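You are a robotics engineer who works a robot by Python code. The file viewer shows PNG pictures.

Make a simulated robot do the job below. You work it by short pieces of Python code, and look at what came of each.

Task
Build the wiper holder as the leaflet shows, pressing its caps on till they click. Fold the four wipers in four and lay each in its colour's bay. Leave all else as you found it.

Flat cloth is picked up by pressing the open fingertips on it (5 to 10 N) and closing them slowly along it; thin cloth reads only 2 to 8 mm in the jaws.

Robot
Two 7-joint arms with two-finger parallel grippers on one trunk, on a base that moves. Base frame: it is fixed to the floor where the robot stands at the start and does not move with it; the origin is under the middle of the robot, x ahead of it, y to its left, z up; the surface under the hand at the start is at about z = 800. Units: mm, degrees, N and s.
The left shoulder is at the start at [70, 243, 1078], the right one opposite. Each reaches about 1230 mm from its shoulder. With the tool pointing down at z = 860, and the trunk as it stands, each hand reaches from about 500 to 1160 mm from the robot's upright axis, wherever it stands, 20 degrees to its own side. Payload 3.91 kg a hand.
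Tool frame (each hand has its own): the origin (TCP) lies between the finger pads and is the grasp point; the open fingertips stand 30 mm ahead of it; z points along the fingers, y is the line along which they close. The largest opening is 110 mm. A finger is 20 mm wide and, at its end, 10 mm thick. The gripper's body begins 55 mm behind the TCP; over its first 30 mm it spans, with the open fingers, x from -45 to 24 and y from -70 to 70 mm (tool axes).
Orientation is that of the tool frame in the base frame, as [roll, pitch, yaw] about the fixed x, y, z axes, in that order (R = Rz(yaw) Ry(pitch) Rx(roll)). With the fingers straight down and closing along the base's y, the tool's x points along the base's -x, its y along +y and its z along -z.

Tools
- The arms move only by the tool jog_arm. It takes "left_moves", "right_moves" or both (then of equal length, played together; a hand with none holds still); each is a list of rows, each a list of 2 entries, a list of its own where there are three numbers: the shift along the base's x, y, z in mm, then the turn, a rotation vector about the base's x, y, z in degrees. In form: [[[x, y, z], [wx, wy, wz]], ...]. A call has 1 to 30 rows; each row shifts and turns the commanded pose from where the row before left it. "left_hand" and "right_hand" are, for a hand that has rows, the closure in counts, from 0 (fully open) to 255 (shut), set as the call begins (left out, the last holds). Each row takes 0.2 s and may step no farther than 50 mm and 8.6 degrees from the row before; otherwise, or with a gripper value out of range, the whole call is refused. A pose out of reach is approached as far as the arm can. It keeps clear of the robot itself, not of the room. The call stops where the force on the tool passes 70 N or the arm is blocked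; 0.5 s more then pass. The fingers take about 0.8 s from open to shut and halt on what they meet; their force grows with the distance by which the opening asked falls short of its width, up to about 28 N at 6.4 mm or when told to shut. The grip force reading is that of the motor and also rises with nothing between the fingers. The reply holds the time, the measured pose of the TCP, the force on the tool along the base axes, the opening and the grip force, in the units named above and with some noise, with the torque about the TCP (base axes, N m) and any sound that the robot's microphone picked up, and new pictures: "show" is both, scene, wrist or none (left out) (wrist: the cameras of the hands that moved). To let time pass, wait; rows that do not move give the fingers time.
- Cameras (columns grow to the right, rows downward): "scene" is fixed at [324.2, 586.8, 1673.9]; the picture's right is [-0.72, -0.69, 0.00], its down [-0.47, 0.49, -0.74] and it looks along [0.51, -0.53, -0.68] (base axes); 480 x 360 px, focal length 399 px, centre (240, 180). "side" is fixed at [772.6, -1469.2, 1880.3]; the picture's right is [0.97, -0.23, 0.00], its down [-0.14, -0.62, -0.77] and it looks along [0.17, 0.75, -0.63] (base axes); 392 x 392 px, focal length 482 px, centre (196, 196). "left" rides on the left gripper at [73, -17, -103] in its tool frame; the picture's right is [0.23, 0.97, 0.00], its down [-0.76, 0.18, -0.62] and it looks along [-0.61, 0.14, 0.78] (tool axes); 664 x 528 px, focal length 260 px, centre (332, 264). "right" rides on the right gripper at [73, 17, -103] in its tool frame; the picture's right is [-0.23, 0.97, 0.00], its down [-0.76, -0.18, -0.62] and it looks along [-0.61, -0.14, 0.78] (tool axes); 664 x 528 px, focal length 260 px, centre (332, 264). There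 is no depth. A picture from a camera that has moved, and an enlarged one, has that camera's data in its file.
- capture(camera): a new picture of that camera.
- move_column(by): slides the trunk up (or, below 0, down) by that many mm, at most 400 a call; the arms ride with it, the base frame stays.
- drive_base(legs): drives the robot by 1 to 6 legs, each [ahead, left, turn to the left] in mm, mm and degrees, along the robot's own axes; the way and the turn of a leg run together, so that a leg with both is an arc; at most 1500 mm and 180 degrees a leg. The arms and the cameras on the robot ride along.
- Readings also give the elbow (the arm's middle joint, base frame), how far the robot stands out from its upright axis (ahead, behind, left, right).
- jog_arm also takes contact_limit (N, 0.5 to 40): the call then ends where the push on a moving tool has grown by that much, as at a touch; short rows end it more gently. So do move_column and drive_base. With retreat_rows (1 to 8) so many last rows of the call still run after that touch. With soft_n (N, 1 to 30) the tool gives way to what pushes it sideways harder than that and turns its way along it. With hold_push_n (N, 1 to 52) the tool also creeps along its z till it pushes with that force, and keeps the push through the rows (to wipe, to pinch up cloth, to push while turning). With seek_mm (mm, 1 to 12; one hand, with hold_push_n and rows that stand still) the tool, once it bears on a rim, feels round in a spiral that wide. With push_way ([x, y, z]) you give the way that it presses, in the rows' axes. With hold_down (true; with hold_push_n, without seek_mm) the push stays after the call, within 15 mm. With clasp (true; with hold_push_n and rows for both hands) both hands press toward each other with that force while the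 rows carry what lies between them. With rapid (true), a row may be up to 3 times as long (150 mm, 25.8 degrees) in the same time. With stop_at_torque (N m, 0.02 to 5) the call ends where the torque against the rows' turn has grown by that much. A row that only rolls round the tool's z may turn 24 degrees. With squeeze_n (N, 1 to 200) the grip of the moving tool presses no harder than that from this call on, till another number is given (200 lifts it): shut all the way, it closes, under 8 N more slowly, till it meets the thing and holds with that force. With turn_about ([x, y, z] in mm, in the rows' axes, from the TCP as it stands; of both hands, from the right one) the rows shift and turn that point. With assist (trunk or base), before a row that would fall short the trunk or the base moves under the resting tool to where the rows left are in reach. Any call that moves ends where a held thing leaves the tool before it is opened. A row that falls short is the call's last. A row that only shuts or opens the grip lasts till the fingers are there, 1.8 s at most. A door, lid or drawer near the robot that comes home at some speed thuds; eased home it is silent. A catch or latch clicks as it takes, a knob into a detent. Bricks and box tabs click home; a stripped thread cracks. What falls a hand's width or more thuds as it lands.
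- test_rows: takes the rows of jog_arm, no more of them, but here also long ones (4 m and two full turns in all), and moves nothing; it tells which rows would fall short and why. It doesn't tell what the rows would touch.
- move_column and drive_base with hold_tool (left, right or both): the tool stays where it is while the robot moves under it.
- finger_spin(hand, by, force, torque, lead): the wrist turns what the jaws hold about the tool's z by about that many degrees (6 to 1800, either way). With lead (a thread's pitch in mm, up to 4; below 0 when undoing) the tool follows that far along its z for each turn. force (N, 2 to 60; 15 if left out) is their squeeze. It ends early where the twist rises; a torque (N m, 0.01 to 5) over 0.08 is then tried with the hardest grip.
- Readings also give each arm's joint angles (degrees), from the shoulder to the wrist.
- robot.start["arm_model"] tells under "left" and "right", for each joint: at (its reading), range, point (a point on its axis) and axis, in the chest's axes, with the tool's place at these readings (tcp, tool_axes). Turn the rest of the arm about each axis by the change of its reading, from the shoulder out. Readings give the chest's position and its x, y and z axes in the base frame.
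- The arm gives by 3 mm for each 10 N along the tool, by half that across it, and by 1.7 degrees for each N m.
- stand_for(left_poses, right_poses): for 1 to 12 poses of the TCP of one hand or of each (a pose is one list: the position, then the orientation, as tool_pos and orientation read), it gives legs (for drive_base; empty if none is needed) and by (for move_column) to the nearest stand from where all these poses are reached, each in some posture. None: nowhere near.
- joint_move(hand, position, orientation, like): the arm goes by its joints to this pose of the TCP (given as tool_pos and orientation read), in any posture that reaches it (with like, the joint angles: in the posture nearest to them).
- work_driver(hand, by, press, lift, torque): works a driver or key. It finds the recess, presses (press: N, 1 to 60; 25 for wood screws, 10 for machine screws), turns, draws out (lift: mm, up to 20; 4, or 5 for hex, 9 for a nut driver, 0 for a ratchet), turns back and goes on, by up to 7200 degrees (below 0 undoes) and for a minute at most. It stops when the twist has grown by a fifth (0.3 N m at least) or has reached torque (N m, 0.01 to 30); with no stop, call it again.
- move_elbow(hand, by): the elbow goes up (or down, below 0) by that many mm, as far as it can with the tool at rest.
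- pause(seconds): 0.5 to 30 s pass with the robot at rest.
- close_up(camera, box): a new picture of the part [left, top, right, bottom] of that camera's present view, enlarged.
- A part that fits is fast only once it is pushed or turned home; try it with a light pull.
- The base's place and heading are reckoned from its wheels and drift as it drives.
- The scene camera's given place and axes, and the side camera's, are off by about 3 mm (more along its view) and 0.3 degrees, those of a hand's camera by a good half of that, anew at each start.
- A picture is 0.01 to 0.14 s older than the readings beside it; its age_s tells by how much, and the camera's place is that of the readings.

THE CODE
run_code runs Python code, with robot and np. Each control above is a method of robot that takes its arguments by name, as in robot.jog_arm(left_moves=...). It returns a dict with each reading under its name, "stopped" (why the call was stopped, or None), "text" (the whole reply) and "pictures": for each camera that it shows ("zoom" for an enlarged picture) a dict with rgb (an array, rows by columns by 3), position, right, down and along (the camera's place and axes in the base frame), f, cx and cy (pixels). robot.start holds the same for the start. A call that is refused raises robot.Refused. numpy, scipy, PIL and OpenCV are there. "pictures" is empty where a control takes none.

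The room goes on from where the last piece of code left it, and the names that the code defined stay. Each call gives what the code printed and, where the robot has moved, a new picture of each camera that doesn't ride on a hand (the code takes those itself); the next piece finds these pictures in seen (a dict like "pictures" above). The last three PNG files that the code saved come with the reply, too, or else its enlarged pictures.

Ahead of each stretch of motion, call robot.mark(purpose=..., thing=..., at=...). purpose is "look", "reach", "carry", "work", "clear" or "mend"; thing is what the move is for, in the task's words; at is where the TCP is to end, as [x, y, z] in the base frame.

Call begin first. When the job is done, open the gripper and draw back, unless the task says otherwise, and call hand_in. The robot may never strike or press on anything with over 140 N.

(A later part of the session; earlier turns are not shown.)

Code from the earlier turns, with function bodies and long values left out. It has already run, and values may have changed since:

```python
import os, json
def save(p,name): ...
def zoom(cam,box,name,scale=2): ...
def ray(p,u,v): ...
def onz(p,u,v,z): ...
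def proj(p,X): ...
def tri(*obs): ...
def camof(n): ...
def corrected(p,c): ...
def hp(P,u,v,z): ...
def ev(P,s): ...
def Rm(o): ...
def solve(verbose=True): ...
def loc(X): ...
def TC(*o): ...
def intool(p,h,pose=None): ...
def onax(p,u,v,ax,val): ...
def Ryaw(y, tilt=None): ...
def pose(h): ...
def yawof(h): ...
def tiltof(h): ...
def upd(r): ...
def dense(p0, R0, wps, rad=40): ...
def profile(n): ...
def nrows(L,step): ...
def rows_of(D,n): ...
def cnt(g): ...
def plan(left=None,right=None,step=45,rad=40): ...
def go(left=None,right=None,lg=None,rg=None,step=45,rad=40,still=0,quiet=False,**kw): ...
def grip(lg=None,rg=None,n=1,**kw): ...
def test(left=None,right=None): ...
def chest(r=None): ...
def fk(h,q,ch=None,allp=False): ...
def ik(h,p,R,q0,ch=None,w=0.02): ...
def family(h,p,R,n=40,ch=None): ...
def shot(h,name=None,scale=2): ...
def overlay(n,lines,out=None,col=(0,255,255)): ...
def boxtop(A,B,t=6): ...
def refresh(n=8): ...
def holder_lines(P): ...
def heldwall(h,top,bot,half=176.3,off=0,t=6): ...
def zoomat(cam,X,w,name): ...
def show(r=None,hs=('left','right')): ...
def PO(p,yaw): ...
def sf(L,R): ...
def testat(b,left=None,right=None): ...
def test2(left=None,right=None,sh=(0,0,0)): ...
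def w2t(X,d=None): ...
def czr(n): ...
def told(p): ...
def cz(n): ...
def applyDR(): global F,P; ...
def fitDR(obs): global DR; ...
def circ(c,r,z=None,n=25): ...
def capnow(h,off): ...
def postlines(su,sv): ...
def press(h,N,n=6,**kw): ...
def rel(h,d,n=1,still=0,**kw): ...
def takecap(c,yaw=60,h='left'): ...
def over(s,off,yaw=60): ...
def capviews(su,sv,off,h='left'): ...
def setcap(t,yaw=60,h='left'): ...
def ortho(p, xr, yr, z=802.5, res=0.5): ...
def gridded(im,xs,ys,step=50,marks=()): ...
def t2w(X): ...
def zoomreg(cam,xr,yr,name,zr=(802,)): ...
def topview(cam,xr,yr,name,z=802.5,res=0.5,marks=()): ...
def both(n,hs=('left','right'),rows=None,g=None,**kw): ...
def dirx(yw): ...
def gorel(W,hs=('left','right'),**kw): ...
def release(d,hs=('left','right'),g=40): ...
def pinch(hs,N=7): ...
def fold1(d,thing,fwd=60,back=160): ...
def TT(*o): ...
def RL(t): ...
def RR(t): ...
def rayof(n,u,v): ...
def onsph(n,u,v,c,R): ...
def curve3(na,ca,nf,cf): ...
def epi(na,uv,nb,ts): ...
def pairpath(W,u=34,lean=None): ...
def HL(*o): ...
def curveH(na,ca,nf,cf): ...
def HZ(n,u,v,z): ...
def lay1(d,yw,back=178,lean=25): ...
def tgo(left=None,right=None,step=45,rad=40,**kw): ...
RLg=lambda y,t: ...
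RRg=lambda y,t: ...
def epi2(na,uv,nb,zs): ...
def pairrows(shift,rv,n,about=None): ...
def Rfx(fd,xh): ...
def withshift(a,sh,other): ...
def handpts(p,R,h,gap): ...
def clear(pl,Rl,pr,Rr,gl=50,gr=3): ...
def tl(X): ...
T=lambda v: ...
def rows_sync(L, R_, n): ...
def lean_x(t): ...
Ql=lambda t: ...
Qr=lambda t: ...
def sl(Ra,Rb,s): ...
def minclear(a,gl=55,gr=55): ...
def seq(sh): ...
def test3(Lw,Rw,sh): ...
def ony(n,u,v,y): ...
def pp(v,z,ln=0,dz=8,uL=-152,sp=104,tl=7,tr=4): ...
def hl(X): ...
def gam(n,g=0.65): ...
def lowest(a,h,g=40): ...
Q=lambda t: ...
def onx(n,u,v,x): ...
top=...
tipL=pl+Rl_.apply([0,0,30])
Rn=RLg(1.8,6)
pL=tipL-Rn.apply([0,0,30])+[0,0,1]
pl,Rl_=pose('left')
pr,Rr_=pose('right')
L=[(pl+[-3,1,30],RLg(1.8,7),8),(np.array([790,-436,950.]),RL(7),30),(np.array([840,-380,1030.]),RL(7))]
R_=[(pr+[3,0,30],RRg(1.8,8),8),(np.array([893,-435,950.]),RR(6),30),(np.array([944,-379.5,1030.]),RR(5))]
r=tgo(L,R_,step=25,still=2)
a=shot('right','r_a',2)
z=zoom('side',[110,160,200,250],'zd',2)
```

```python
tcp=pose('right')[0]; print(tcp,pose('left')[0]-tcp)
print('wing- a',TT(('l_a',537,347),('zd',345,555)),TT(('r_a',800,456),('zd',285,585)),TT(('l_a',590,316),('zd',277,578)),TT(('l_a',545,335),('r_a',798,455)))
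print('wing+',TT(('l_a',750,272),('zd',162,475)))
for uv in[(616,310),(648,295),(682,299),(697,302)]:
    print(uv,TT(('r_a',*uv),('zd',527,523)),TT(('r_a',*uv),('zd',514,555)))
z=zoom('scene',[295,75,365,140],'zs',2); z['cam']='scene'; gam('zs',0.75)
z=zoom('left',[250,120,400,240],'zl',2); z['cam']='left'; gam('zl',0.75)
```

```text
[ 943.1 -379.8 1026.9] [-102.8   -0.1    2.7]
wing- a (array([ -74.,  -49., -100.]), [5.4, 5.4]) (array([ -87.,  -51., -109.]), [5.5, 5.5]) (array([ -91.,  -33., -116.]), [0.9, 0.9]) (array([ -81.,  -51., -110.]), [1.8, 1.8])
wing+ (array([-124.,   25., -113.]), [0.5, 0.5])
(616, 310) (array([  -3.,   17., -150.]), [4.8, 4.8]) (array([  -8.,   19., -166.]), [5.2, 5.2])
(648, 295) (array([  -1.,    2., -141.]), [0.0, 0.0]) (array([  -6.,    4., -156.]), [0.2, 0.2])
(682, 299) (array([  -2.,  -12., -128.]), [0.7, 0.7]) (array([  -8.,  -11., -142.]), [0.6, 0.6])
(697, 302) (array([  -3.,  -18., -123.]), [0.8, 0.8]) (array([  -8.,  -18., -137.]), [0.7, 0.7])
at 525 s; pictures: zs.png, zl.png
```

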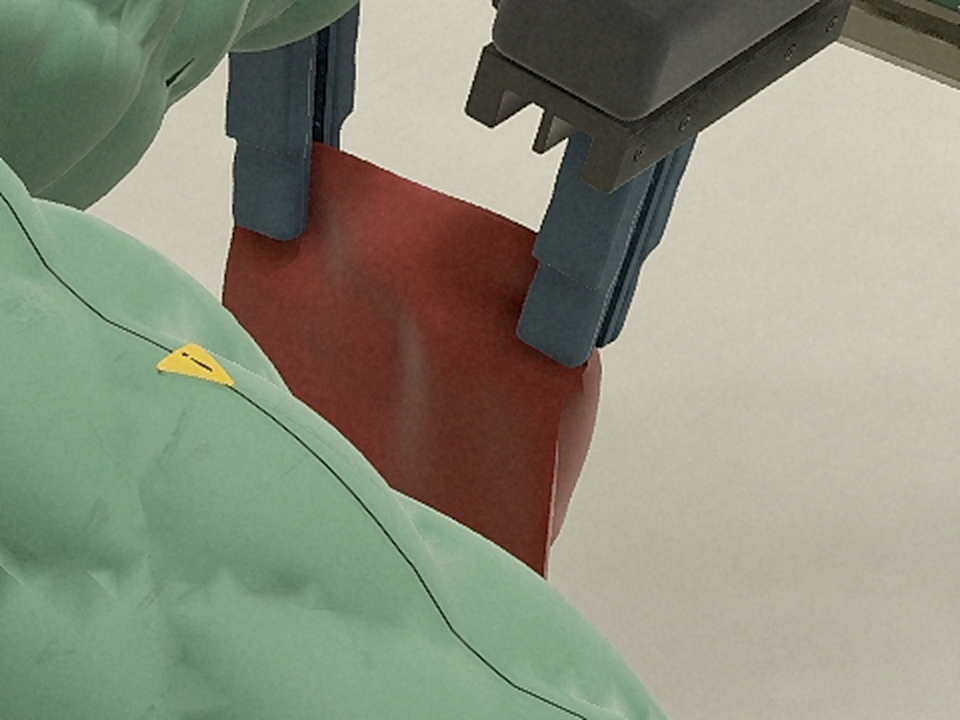

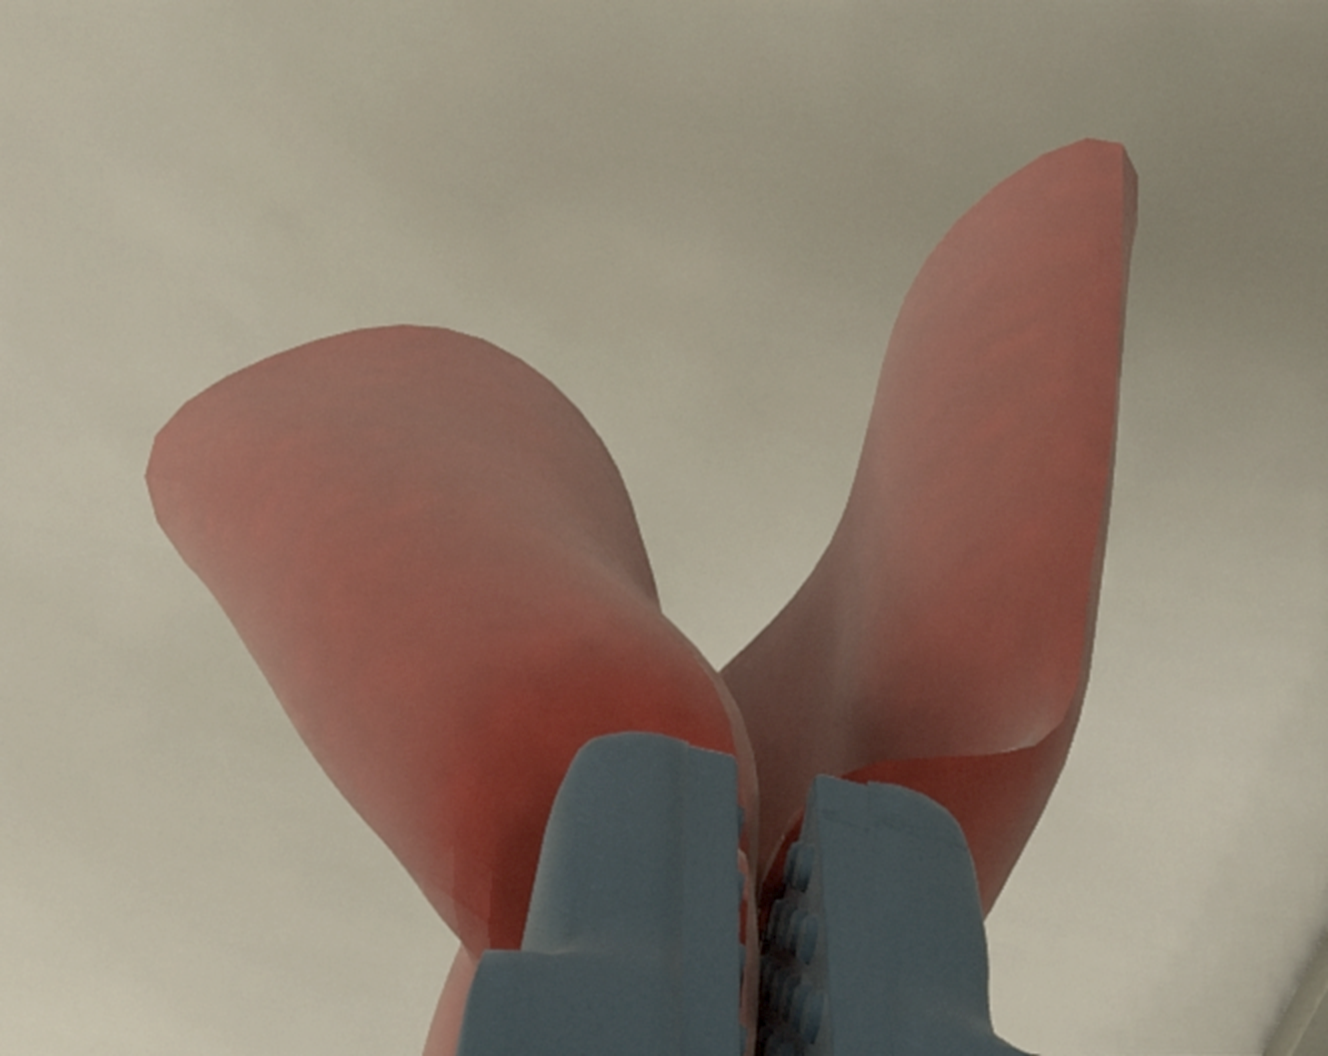

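```python
def pq(v,z,ln=0,dz=-5): return pp(v,z,ln,dz,uL=45,sp=100,tl=7,tr=6)
W=[pq(-265,1042,0,-2),pq(-185,1045,2,-4),pq(-110,1024,6,-5),pq(-58,996,10,-5)]
L=[w[0]+(30,) for w in W]; R_=[w[1]+(30,) for w in W]
a=plan(L,R_,25); print(minclear(a,4,4))
robot.mark(purpose='carry',thing='red wiper',at=pq(127,852)[1][0].round().tolist())
r=tgo(L,R_,step=25,still=1)
a=shot('right','r_a',2); b=shot('left','l_a',2)
z=zoom('side',[120,130,200,210],'zd',2); z['cam']='side'
```

```text
[24, 24, 23, 23, 23, 23, 23, 23, 23, 23, 23, 23, 23, 23]
left [ 884.7 -104.1  991.5] yaw 1.50 tilt [-9.97, -6.94] F [1.9, 0.4, 0.5] M [0.0, 0.09, -0.03] gap 3.5 gf 16.7 q [109, 39, -102, 113, -80, 73, -107] elb [653.0, 387.0, 1220.0]
right [ 986.4 -103.3  995.5] yaw 179.20 tilt [-10.06, 6.04] F [-1.1, 0.7, 0.2] M [-0.05, 0.03, 0.01] gap 4.1 gf 17.3 q [108, 14, -104, 81, 110, -95, -115] elb [746.0, -504.0, 1238.0]
  clock 529.6 stopped None []
at 531 s; pictures: scene, side, r_a.png, l_a.png, zd.png
```

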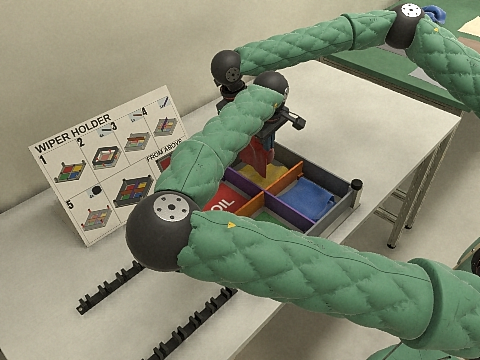

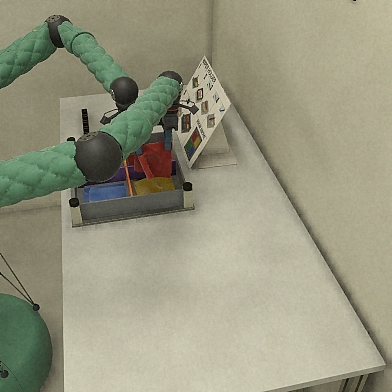

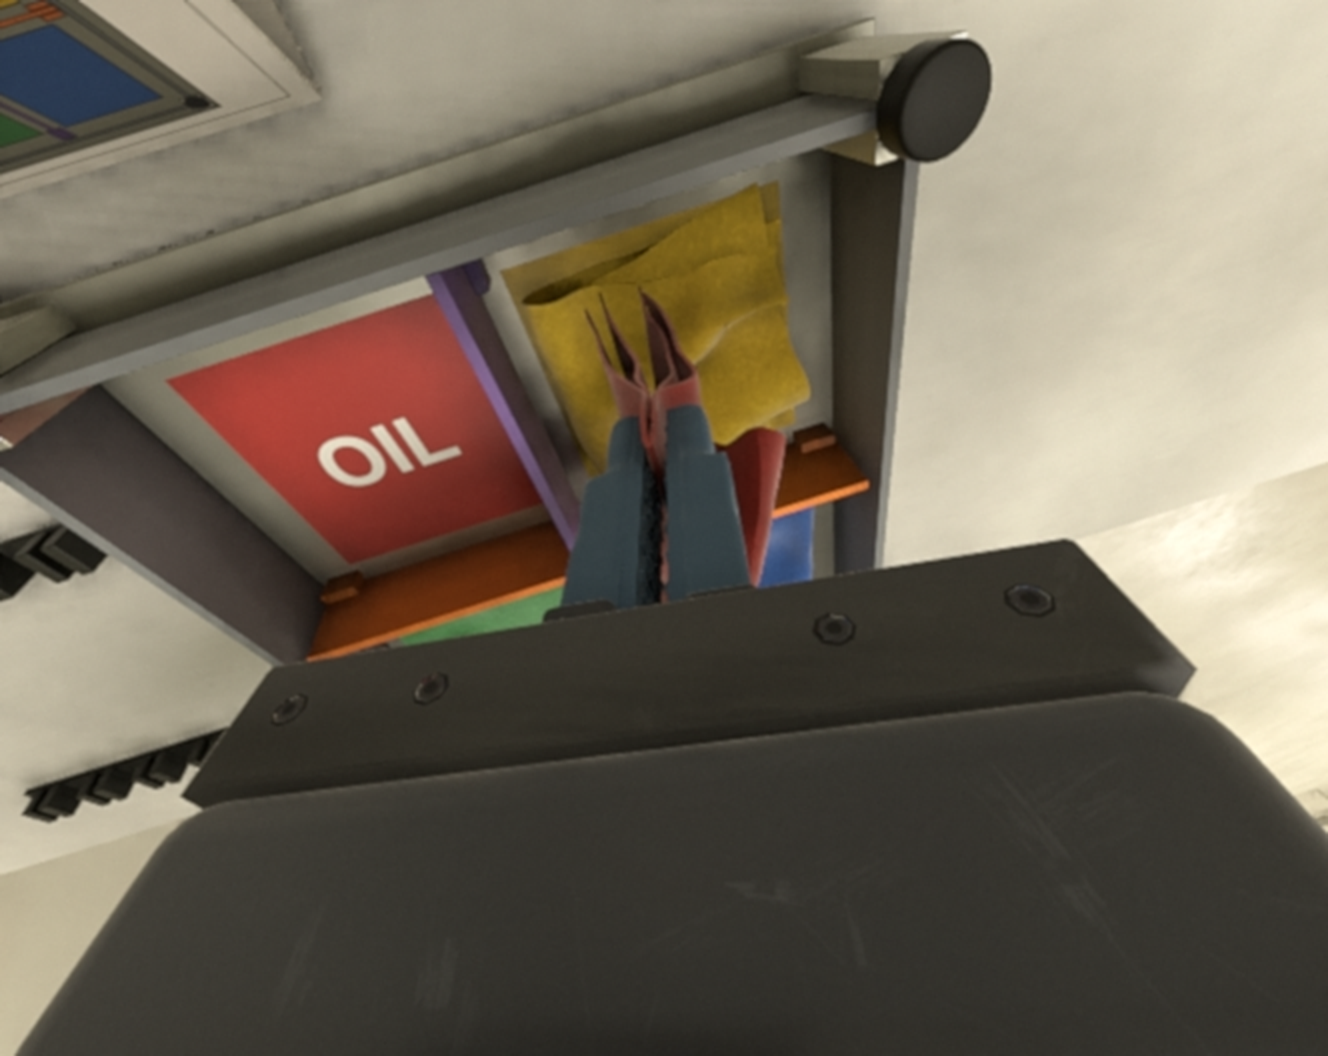

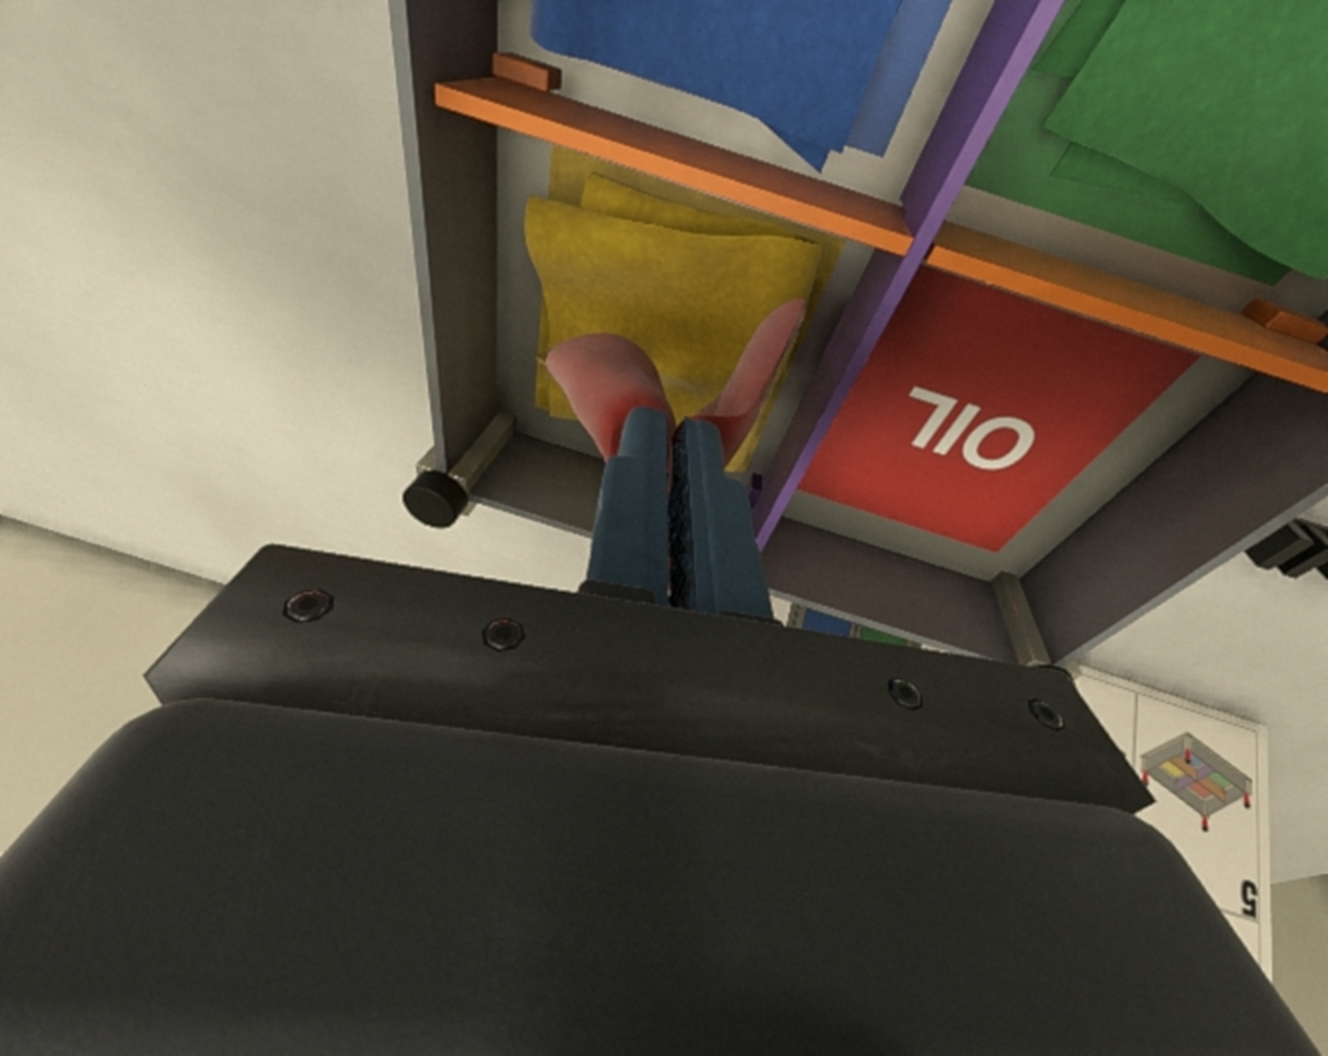

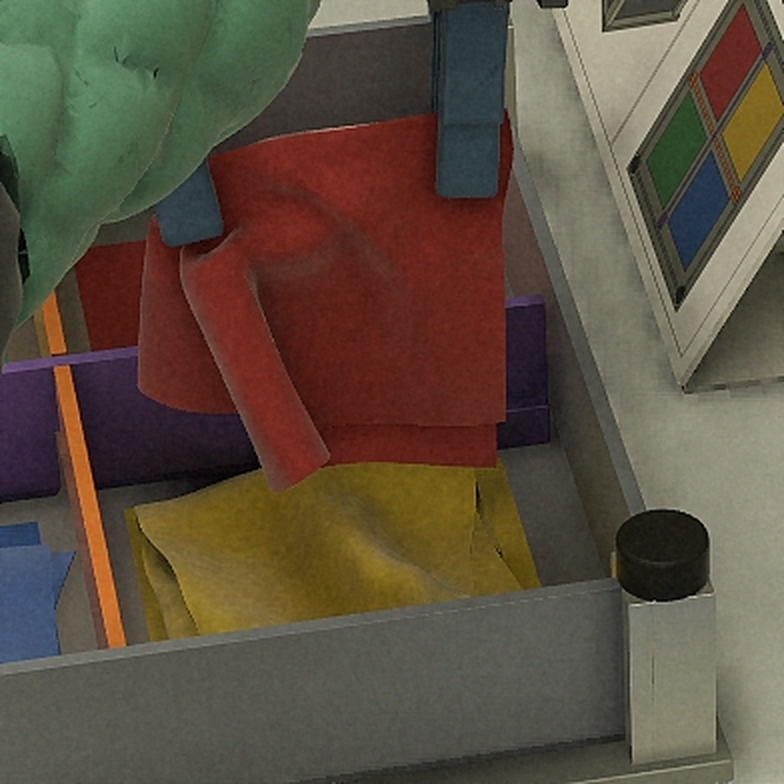

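```python
W=[pq(-32,968,12,-5),pq(0,954,12,-5),pq(26,939,12,-4),pq(46,916,11,-3),pq(60,890,9,-2),pq(76,868,6,-1),pq(100,856,3,0),pq(127,852,0,0)]
L=[w[0]+(10,) for w in W]; R_=[w[1]+(10,) for w in W]
r=tgo(L,R_,step=16,still=1)
a=shot('right','r_a',2); b=shot('left','l_a',2)
z=zoom('side',[120,130,200,210],'zd',2); z['cam']='side'
```

```text
left [885.1  81.2 852. ] yaw 0.20 tilt [-0.18, -7.08] F [0.8, 0.2, 1.4] M [-0.1, 0.04, 0.0] gap 3.5 gf 16.5 q [105, 53, -112, 116, -93, 74, -118] elb [579.0, 484.0, 1157.0]
right [984.3  82.  852.3] yaw -179.80 tilt [-0.12, 5.69] F [0.1, 0.1, 2.0] M [-0.11, 0.09, 0.01] gap 4.3 gf 18.0 q [97, -1, -104, 68, 106, -81, -113] elb [773.0, -364.0, 1134.0]
  clock 535.1 stopped None []
at 536 s; pictures: scene, side, r_a.png, l_a.png, zd.png
```

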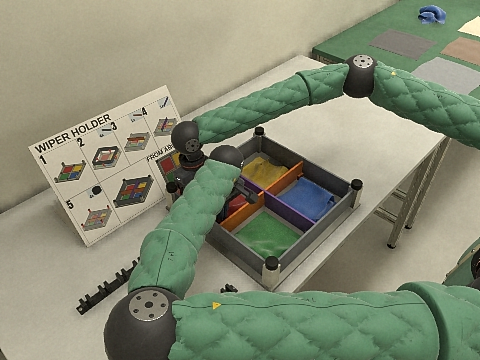

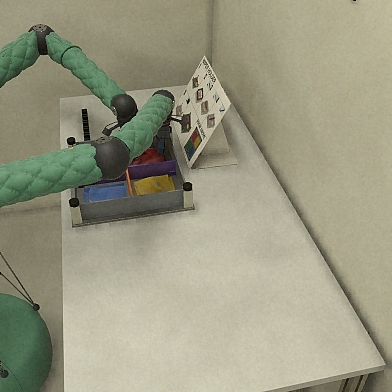

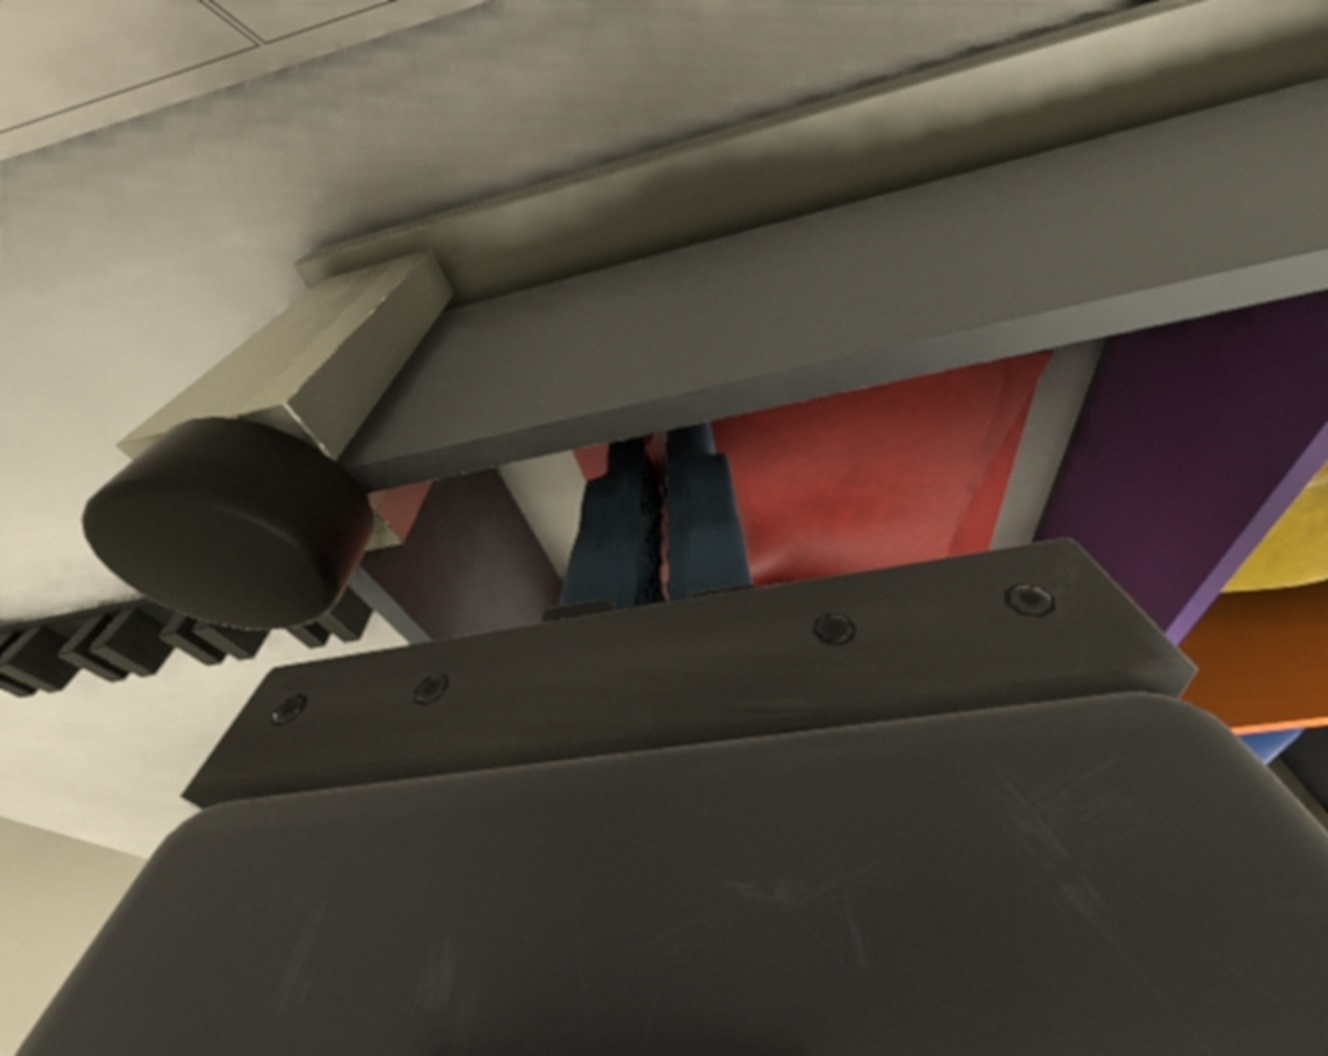

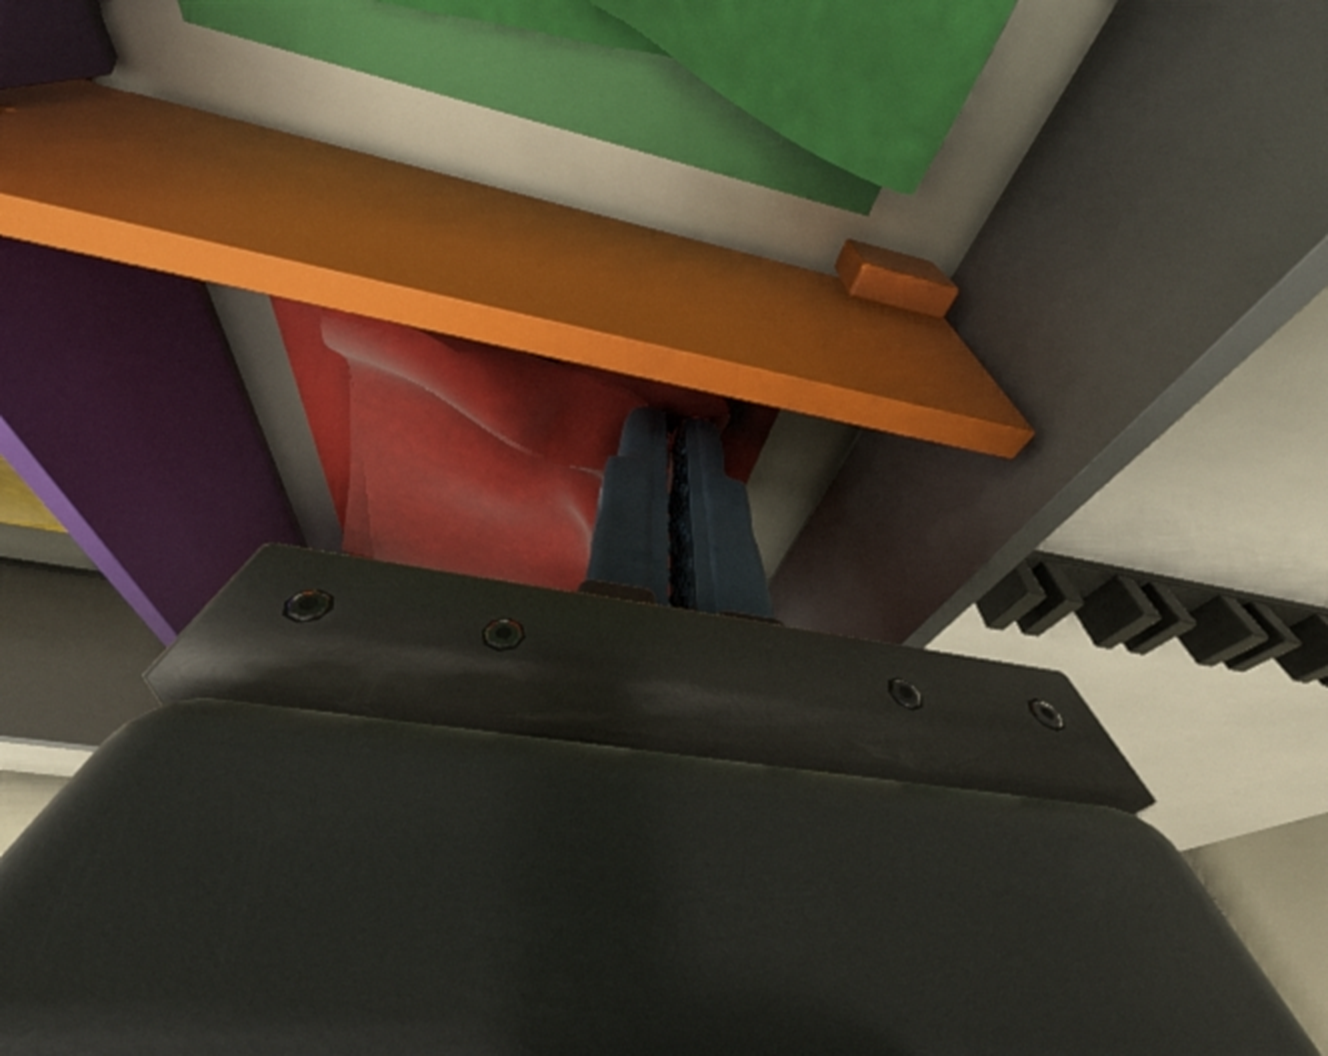

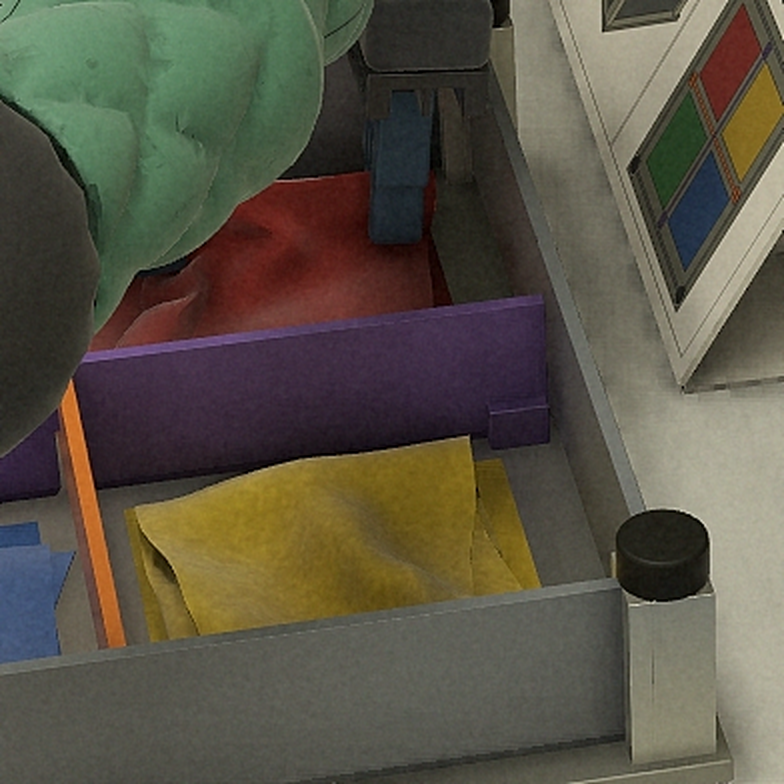

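```python
z=zoom('left',[125,130,400,310],'zl',2); z['cam']='left'; gam('zl',0.6)
z=zoom('right',[270,160,550,310],'zr',2); z['cam']='right'; gam('zr',0.7)
z=zoom('scene',[195,170,275,240],'zs',2); z['cam']='scene'; gam('zs',0.7)
```

```text
at 536 s; pictures: zl.png, zr.png, zs.png
```

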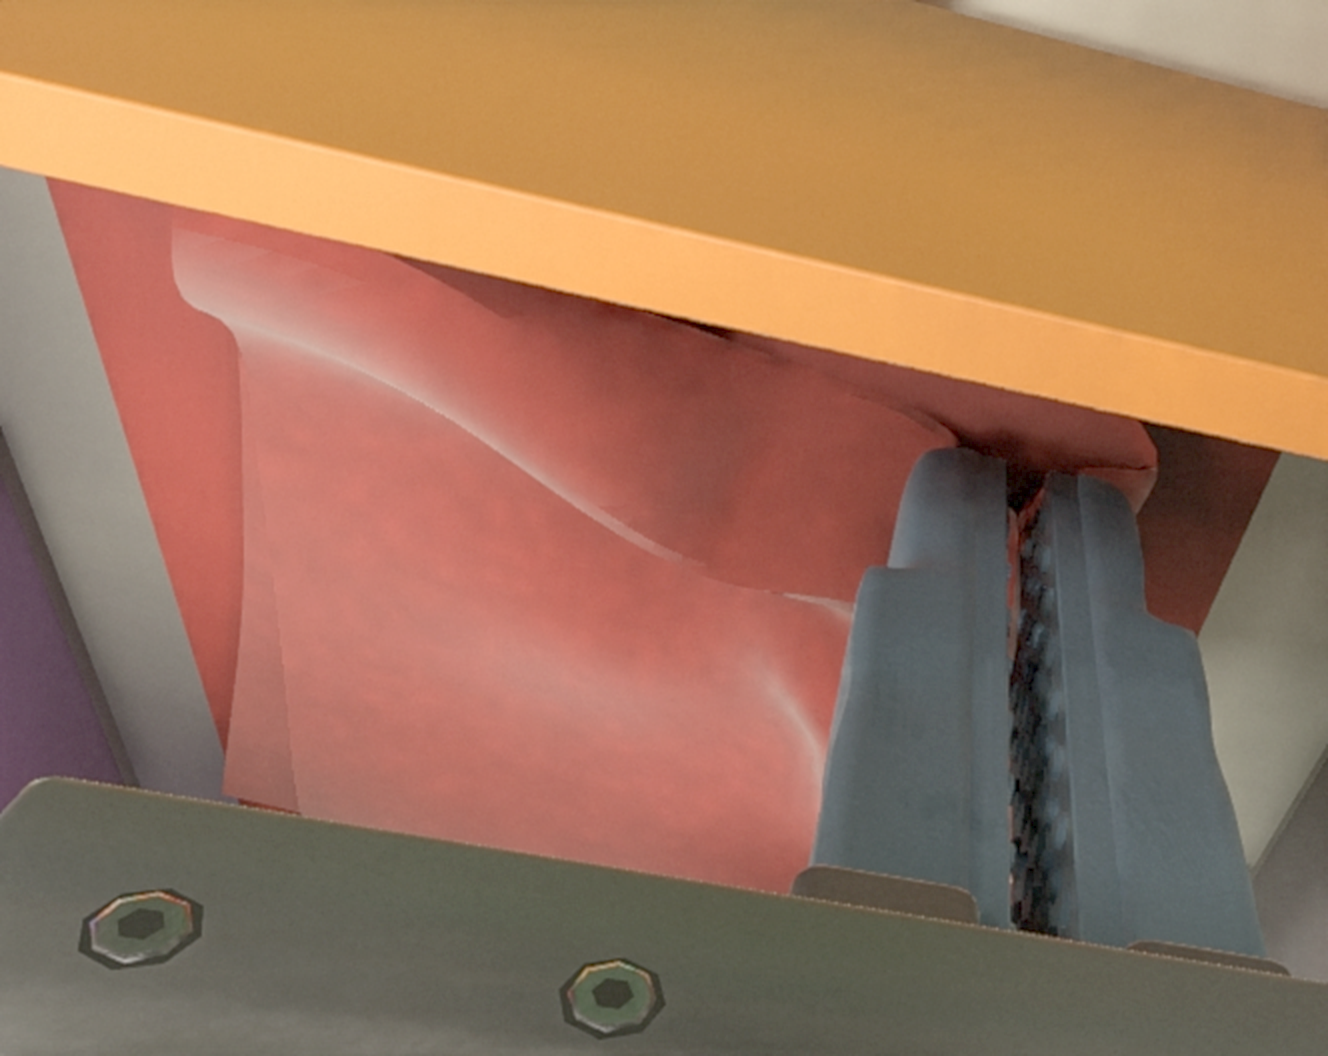

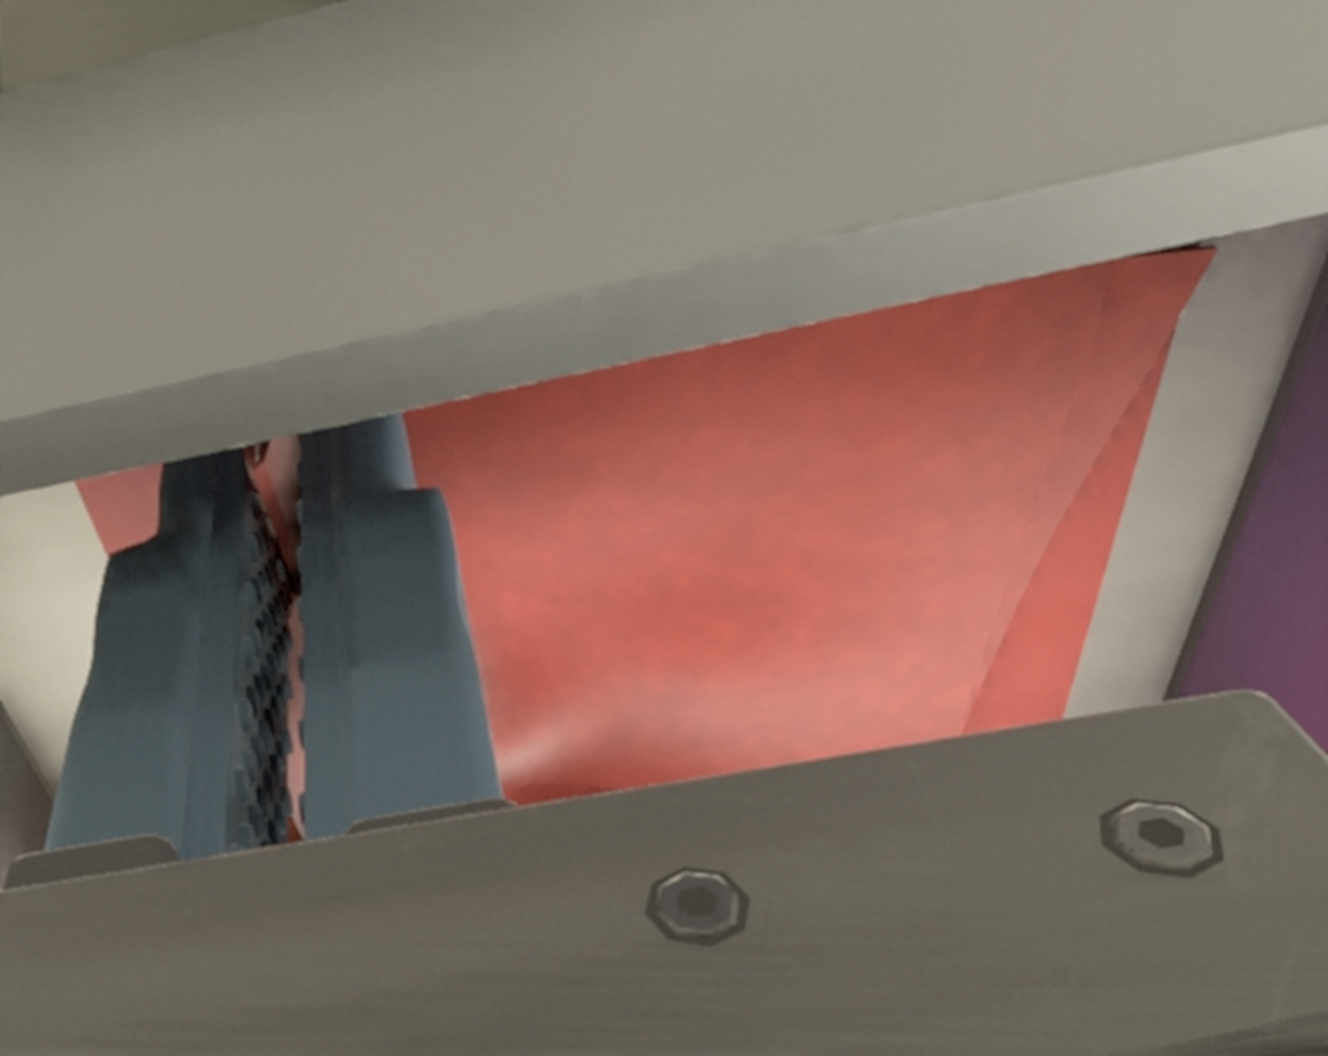

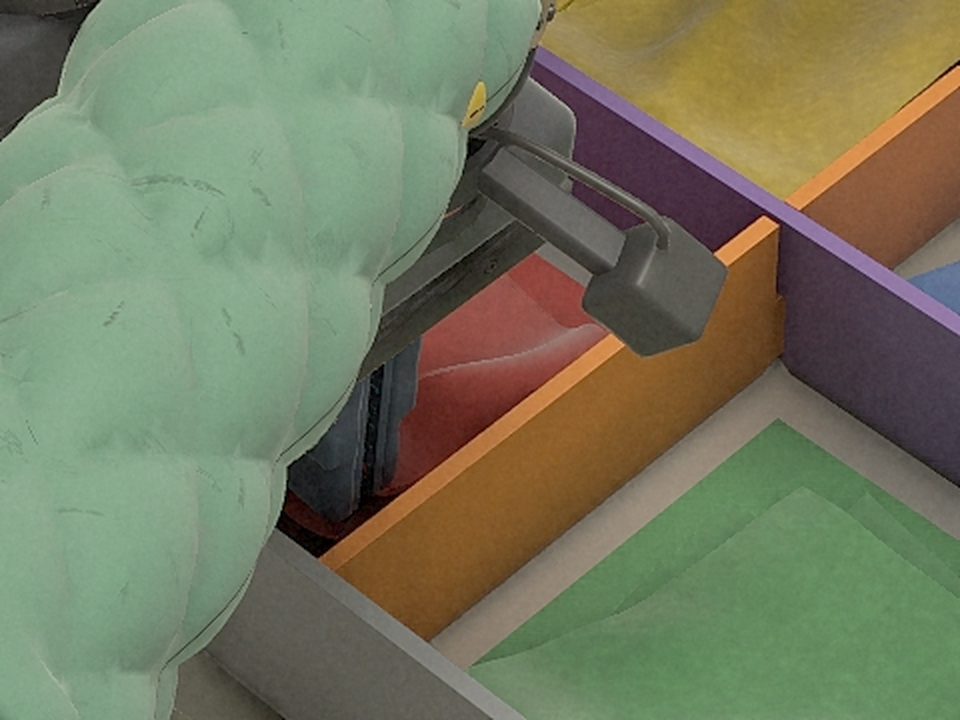

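```python
robot.mark(purpose='clear',thing='red wiper',at=pq(100,972)[1][0].round().tolist())
r=both(0,rows=[[[0,7,1],[0,0,0]],[[0,8,3],[0,0,0]]],g=32)
W=[pq(145,872,0,0),pq(143,915,0,0),pq(100,972,0,0)]
L=[(w[0][0]+[-4*i,0,0],w[0][1],10) for i,w in enumerate(W)]; R_=[(w[1][0]+[-3*i,0,0],w[1][1],10) for i,w in enumerate(W)]
r=tgo(L,R_,step=22)
a=shot('right','r_a',2); b=shot('left','l_a',2)
```

```text
left [885.   96.5 856.1] yaw 0.20 tilt [-0.28, -7.08] F [0.4, 0.0, 0.5] M [0.01, 0.05, -0.01] gap 31.5 gf 0.0 q [105, 54, -112, 116, -93, 74, -119] elb [568.0, 493.0, 1156.0]
right [984.4  97.4 856.2] yaw -179.80 tilt [-0.12, 5.69] F [0.4, 0.2, -0.2] M [-0.03, 0.05, 0.01] gap 32.3 gf 0.0 q [96, -3, -103, 66, 106, -82, -113] elb [771.0, -349.0, 1133.0]
  clock 536.7 stopped None []
left [877.1  54.5 971.4] yaw 0.50 tilt [0.06, -6.98] F [0.5, 0.6, 0.7] M [-0.05, 0.07, -0.01] gap 31.5 gf 0.0 q [112, 51, -107, 116, -85, 81, -117] elb [577.0, 473.0, 1207.0]
right [979.   55.3 972. ] yaw -179.80 tilt [0.18, 6.19] F [0.2, 0.6, 0.0] M [-0.09, 0.02, 0.02] gap 32.3 gf 0.1 q [103, 2, -99, 72, 110, -88, -113] elb [765.0, -397.0, 1197.0]
  clock 538.7 stopped None []
at 539 s; pictures: scene, side, r_a.png, l_a.png
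```

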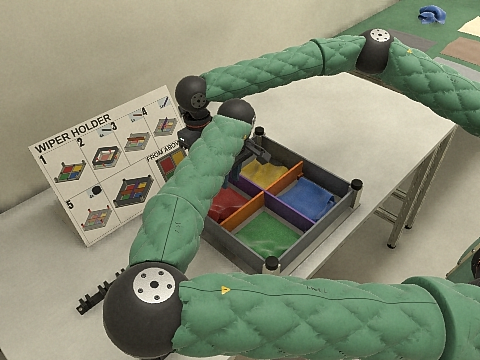

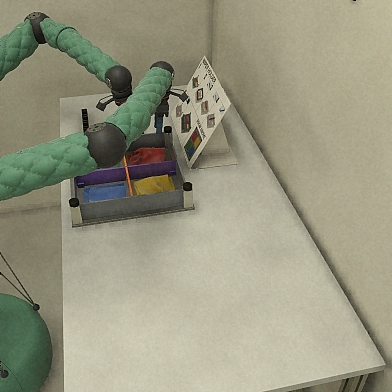

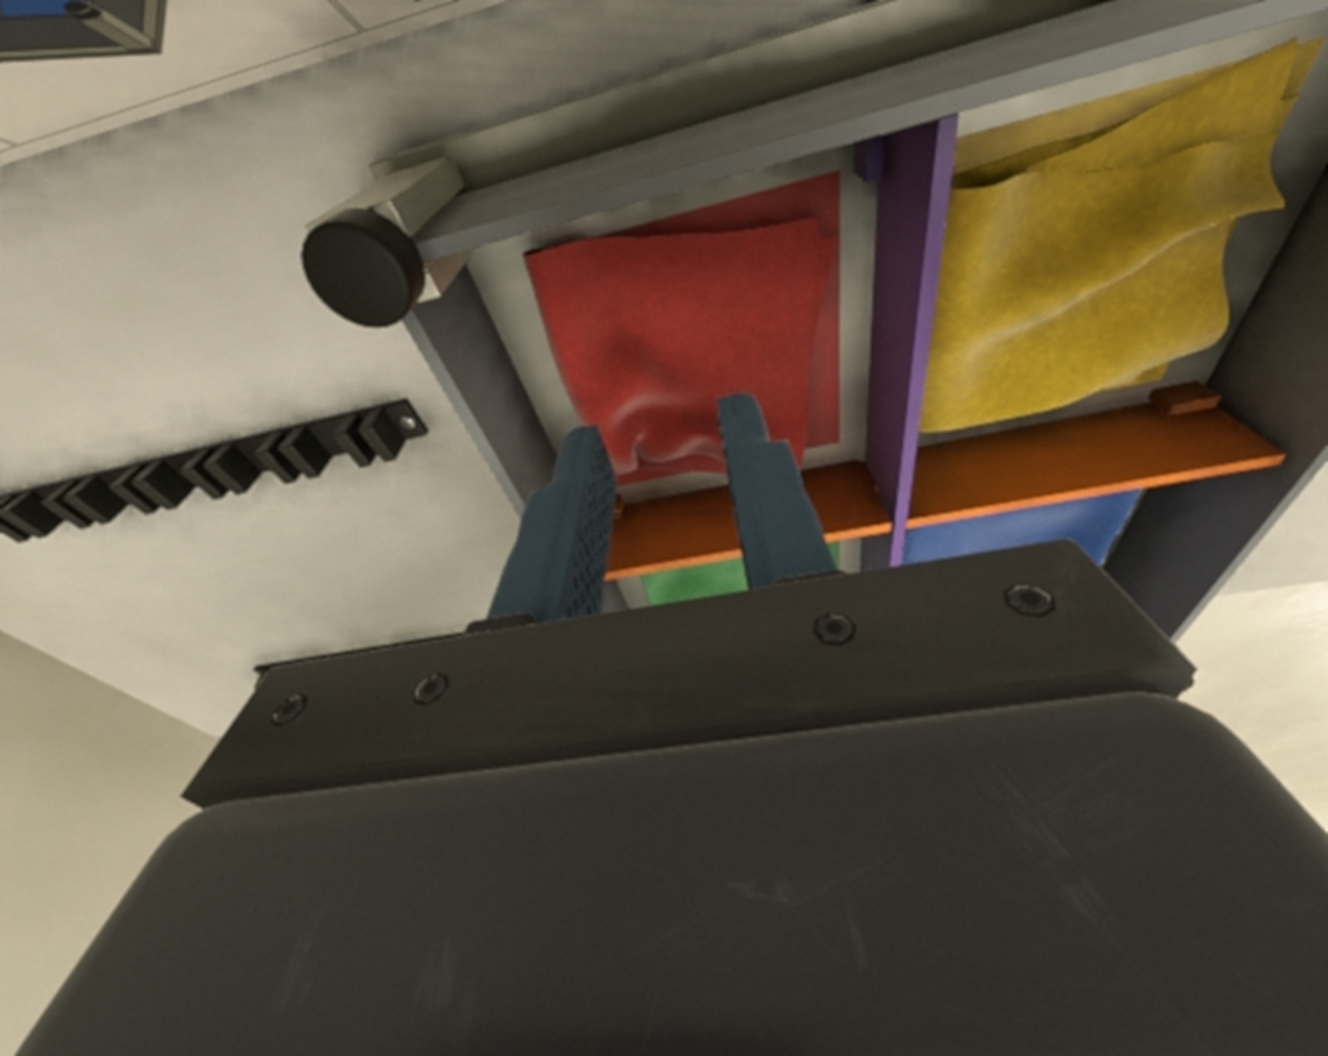

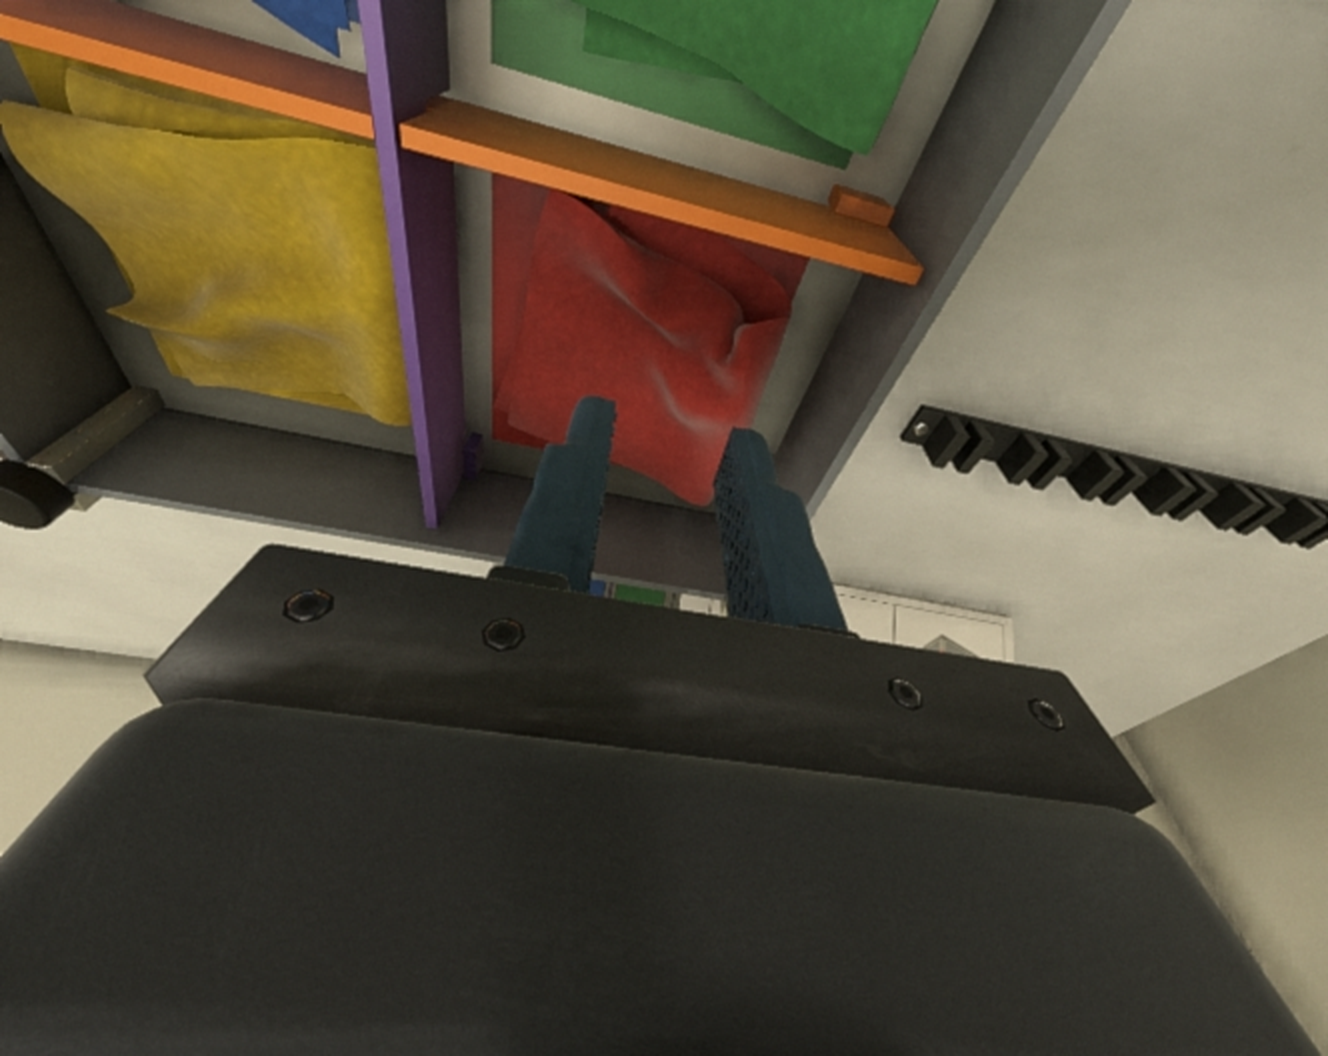

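```python
z=zoom('left',[225,75,420,265],'zl',2); z['cam']='left'; gam('zl',0.6)
z=zoom('right',[245,75,445,260],'zr',2); z['cam']='right'; gam('zr',0.65)
z=zoom('side',[115,135,185,205],'zd',2); z['cam']='side'; gam('zd',0.7)
```

```text
at 539 s; pictures: zl.png, zr.png, zd.png
```

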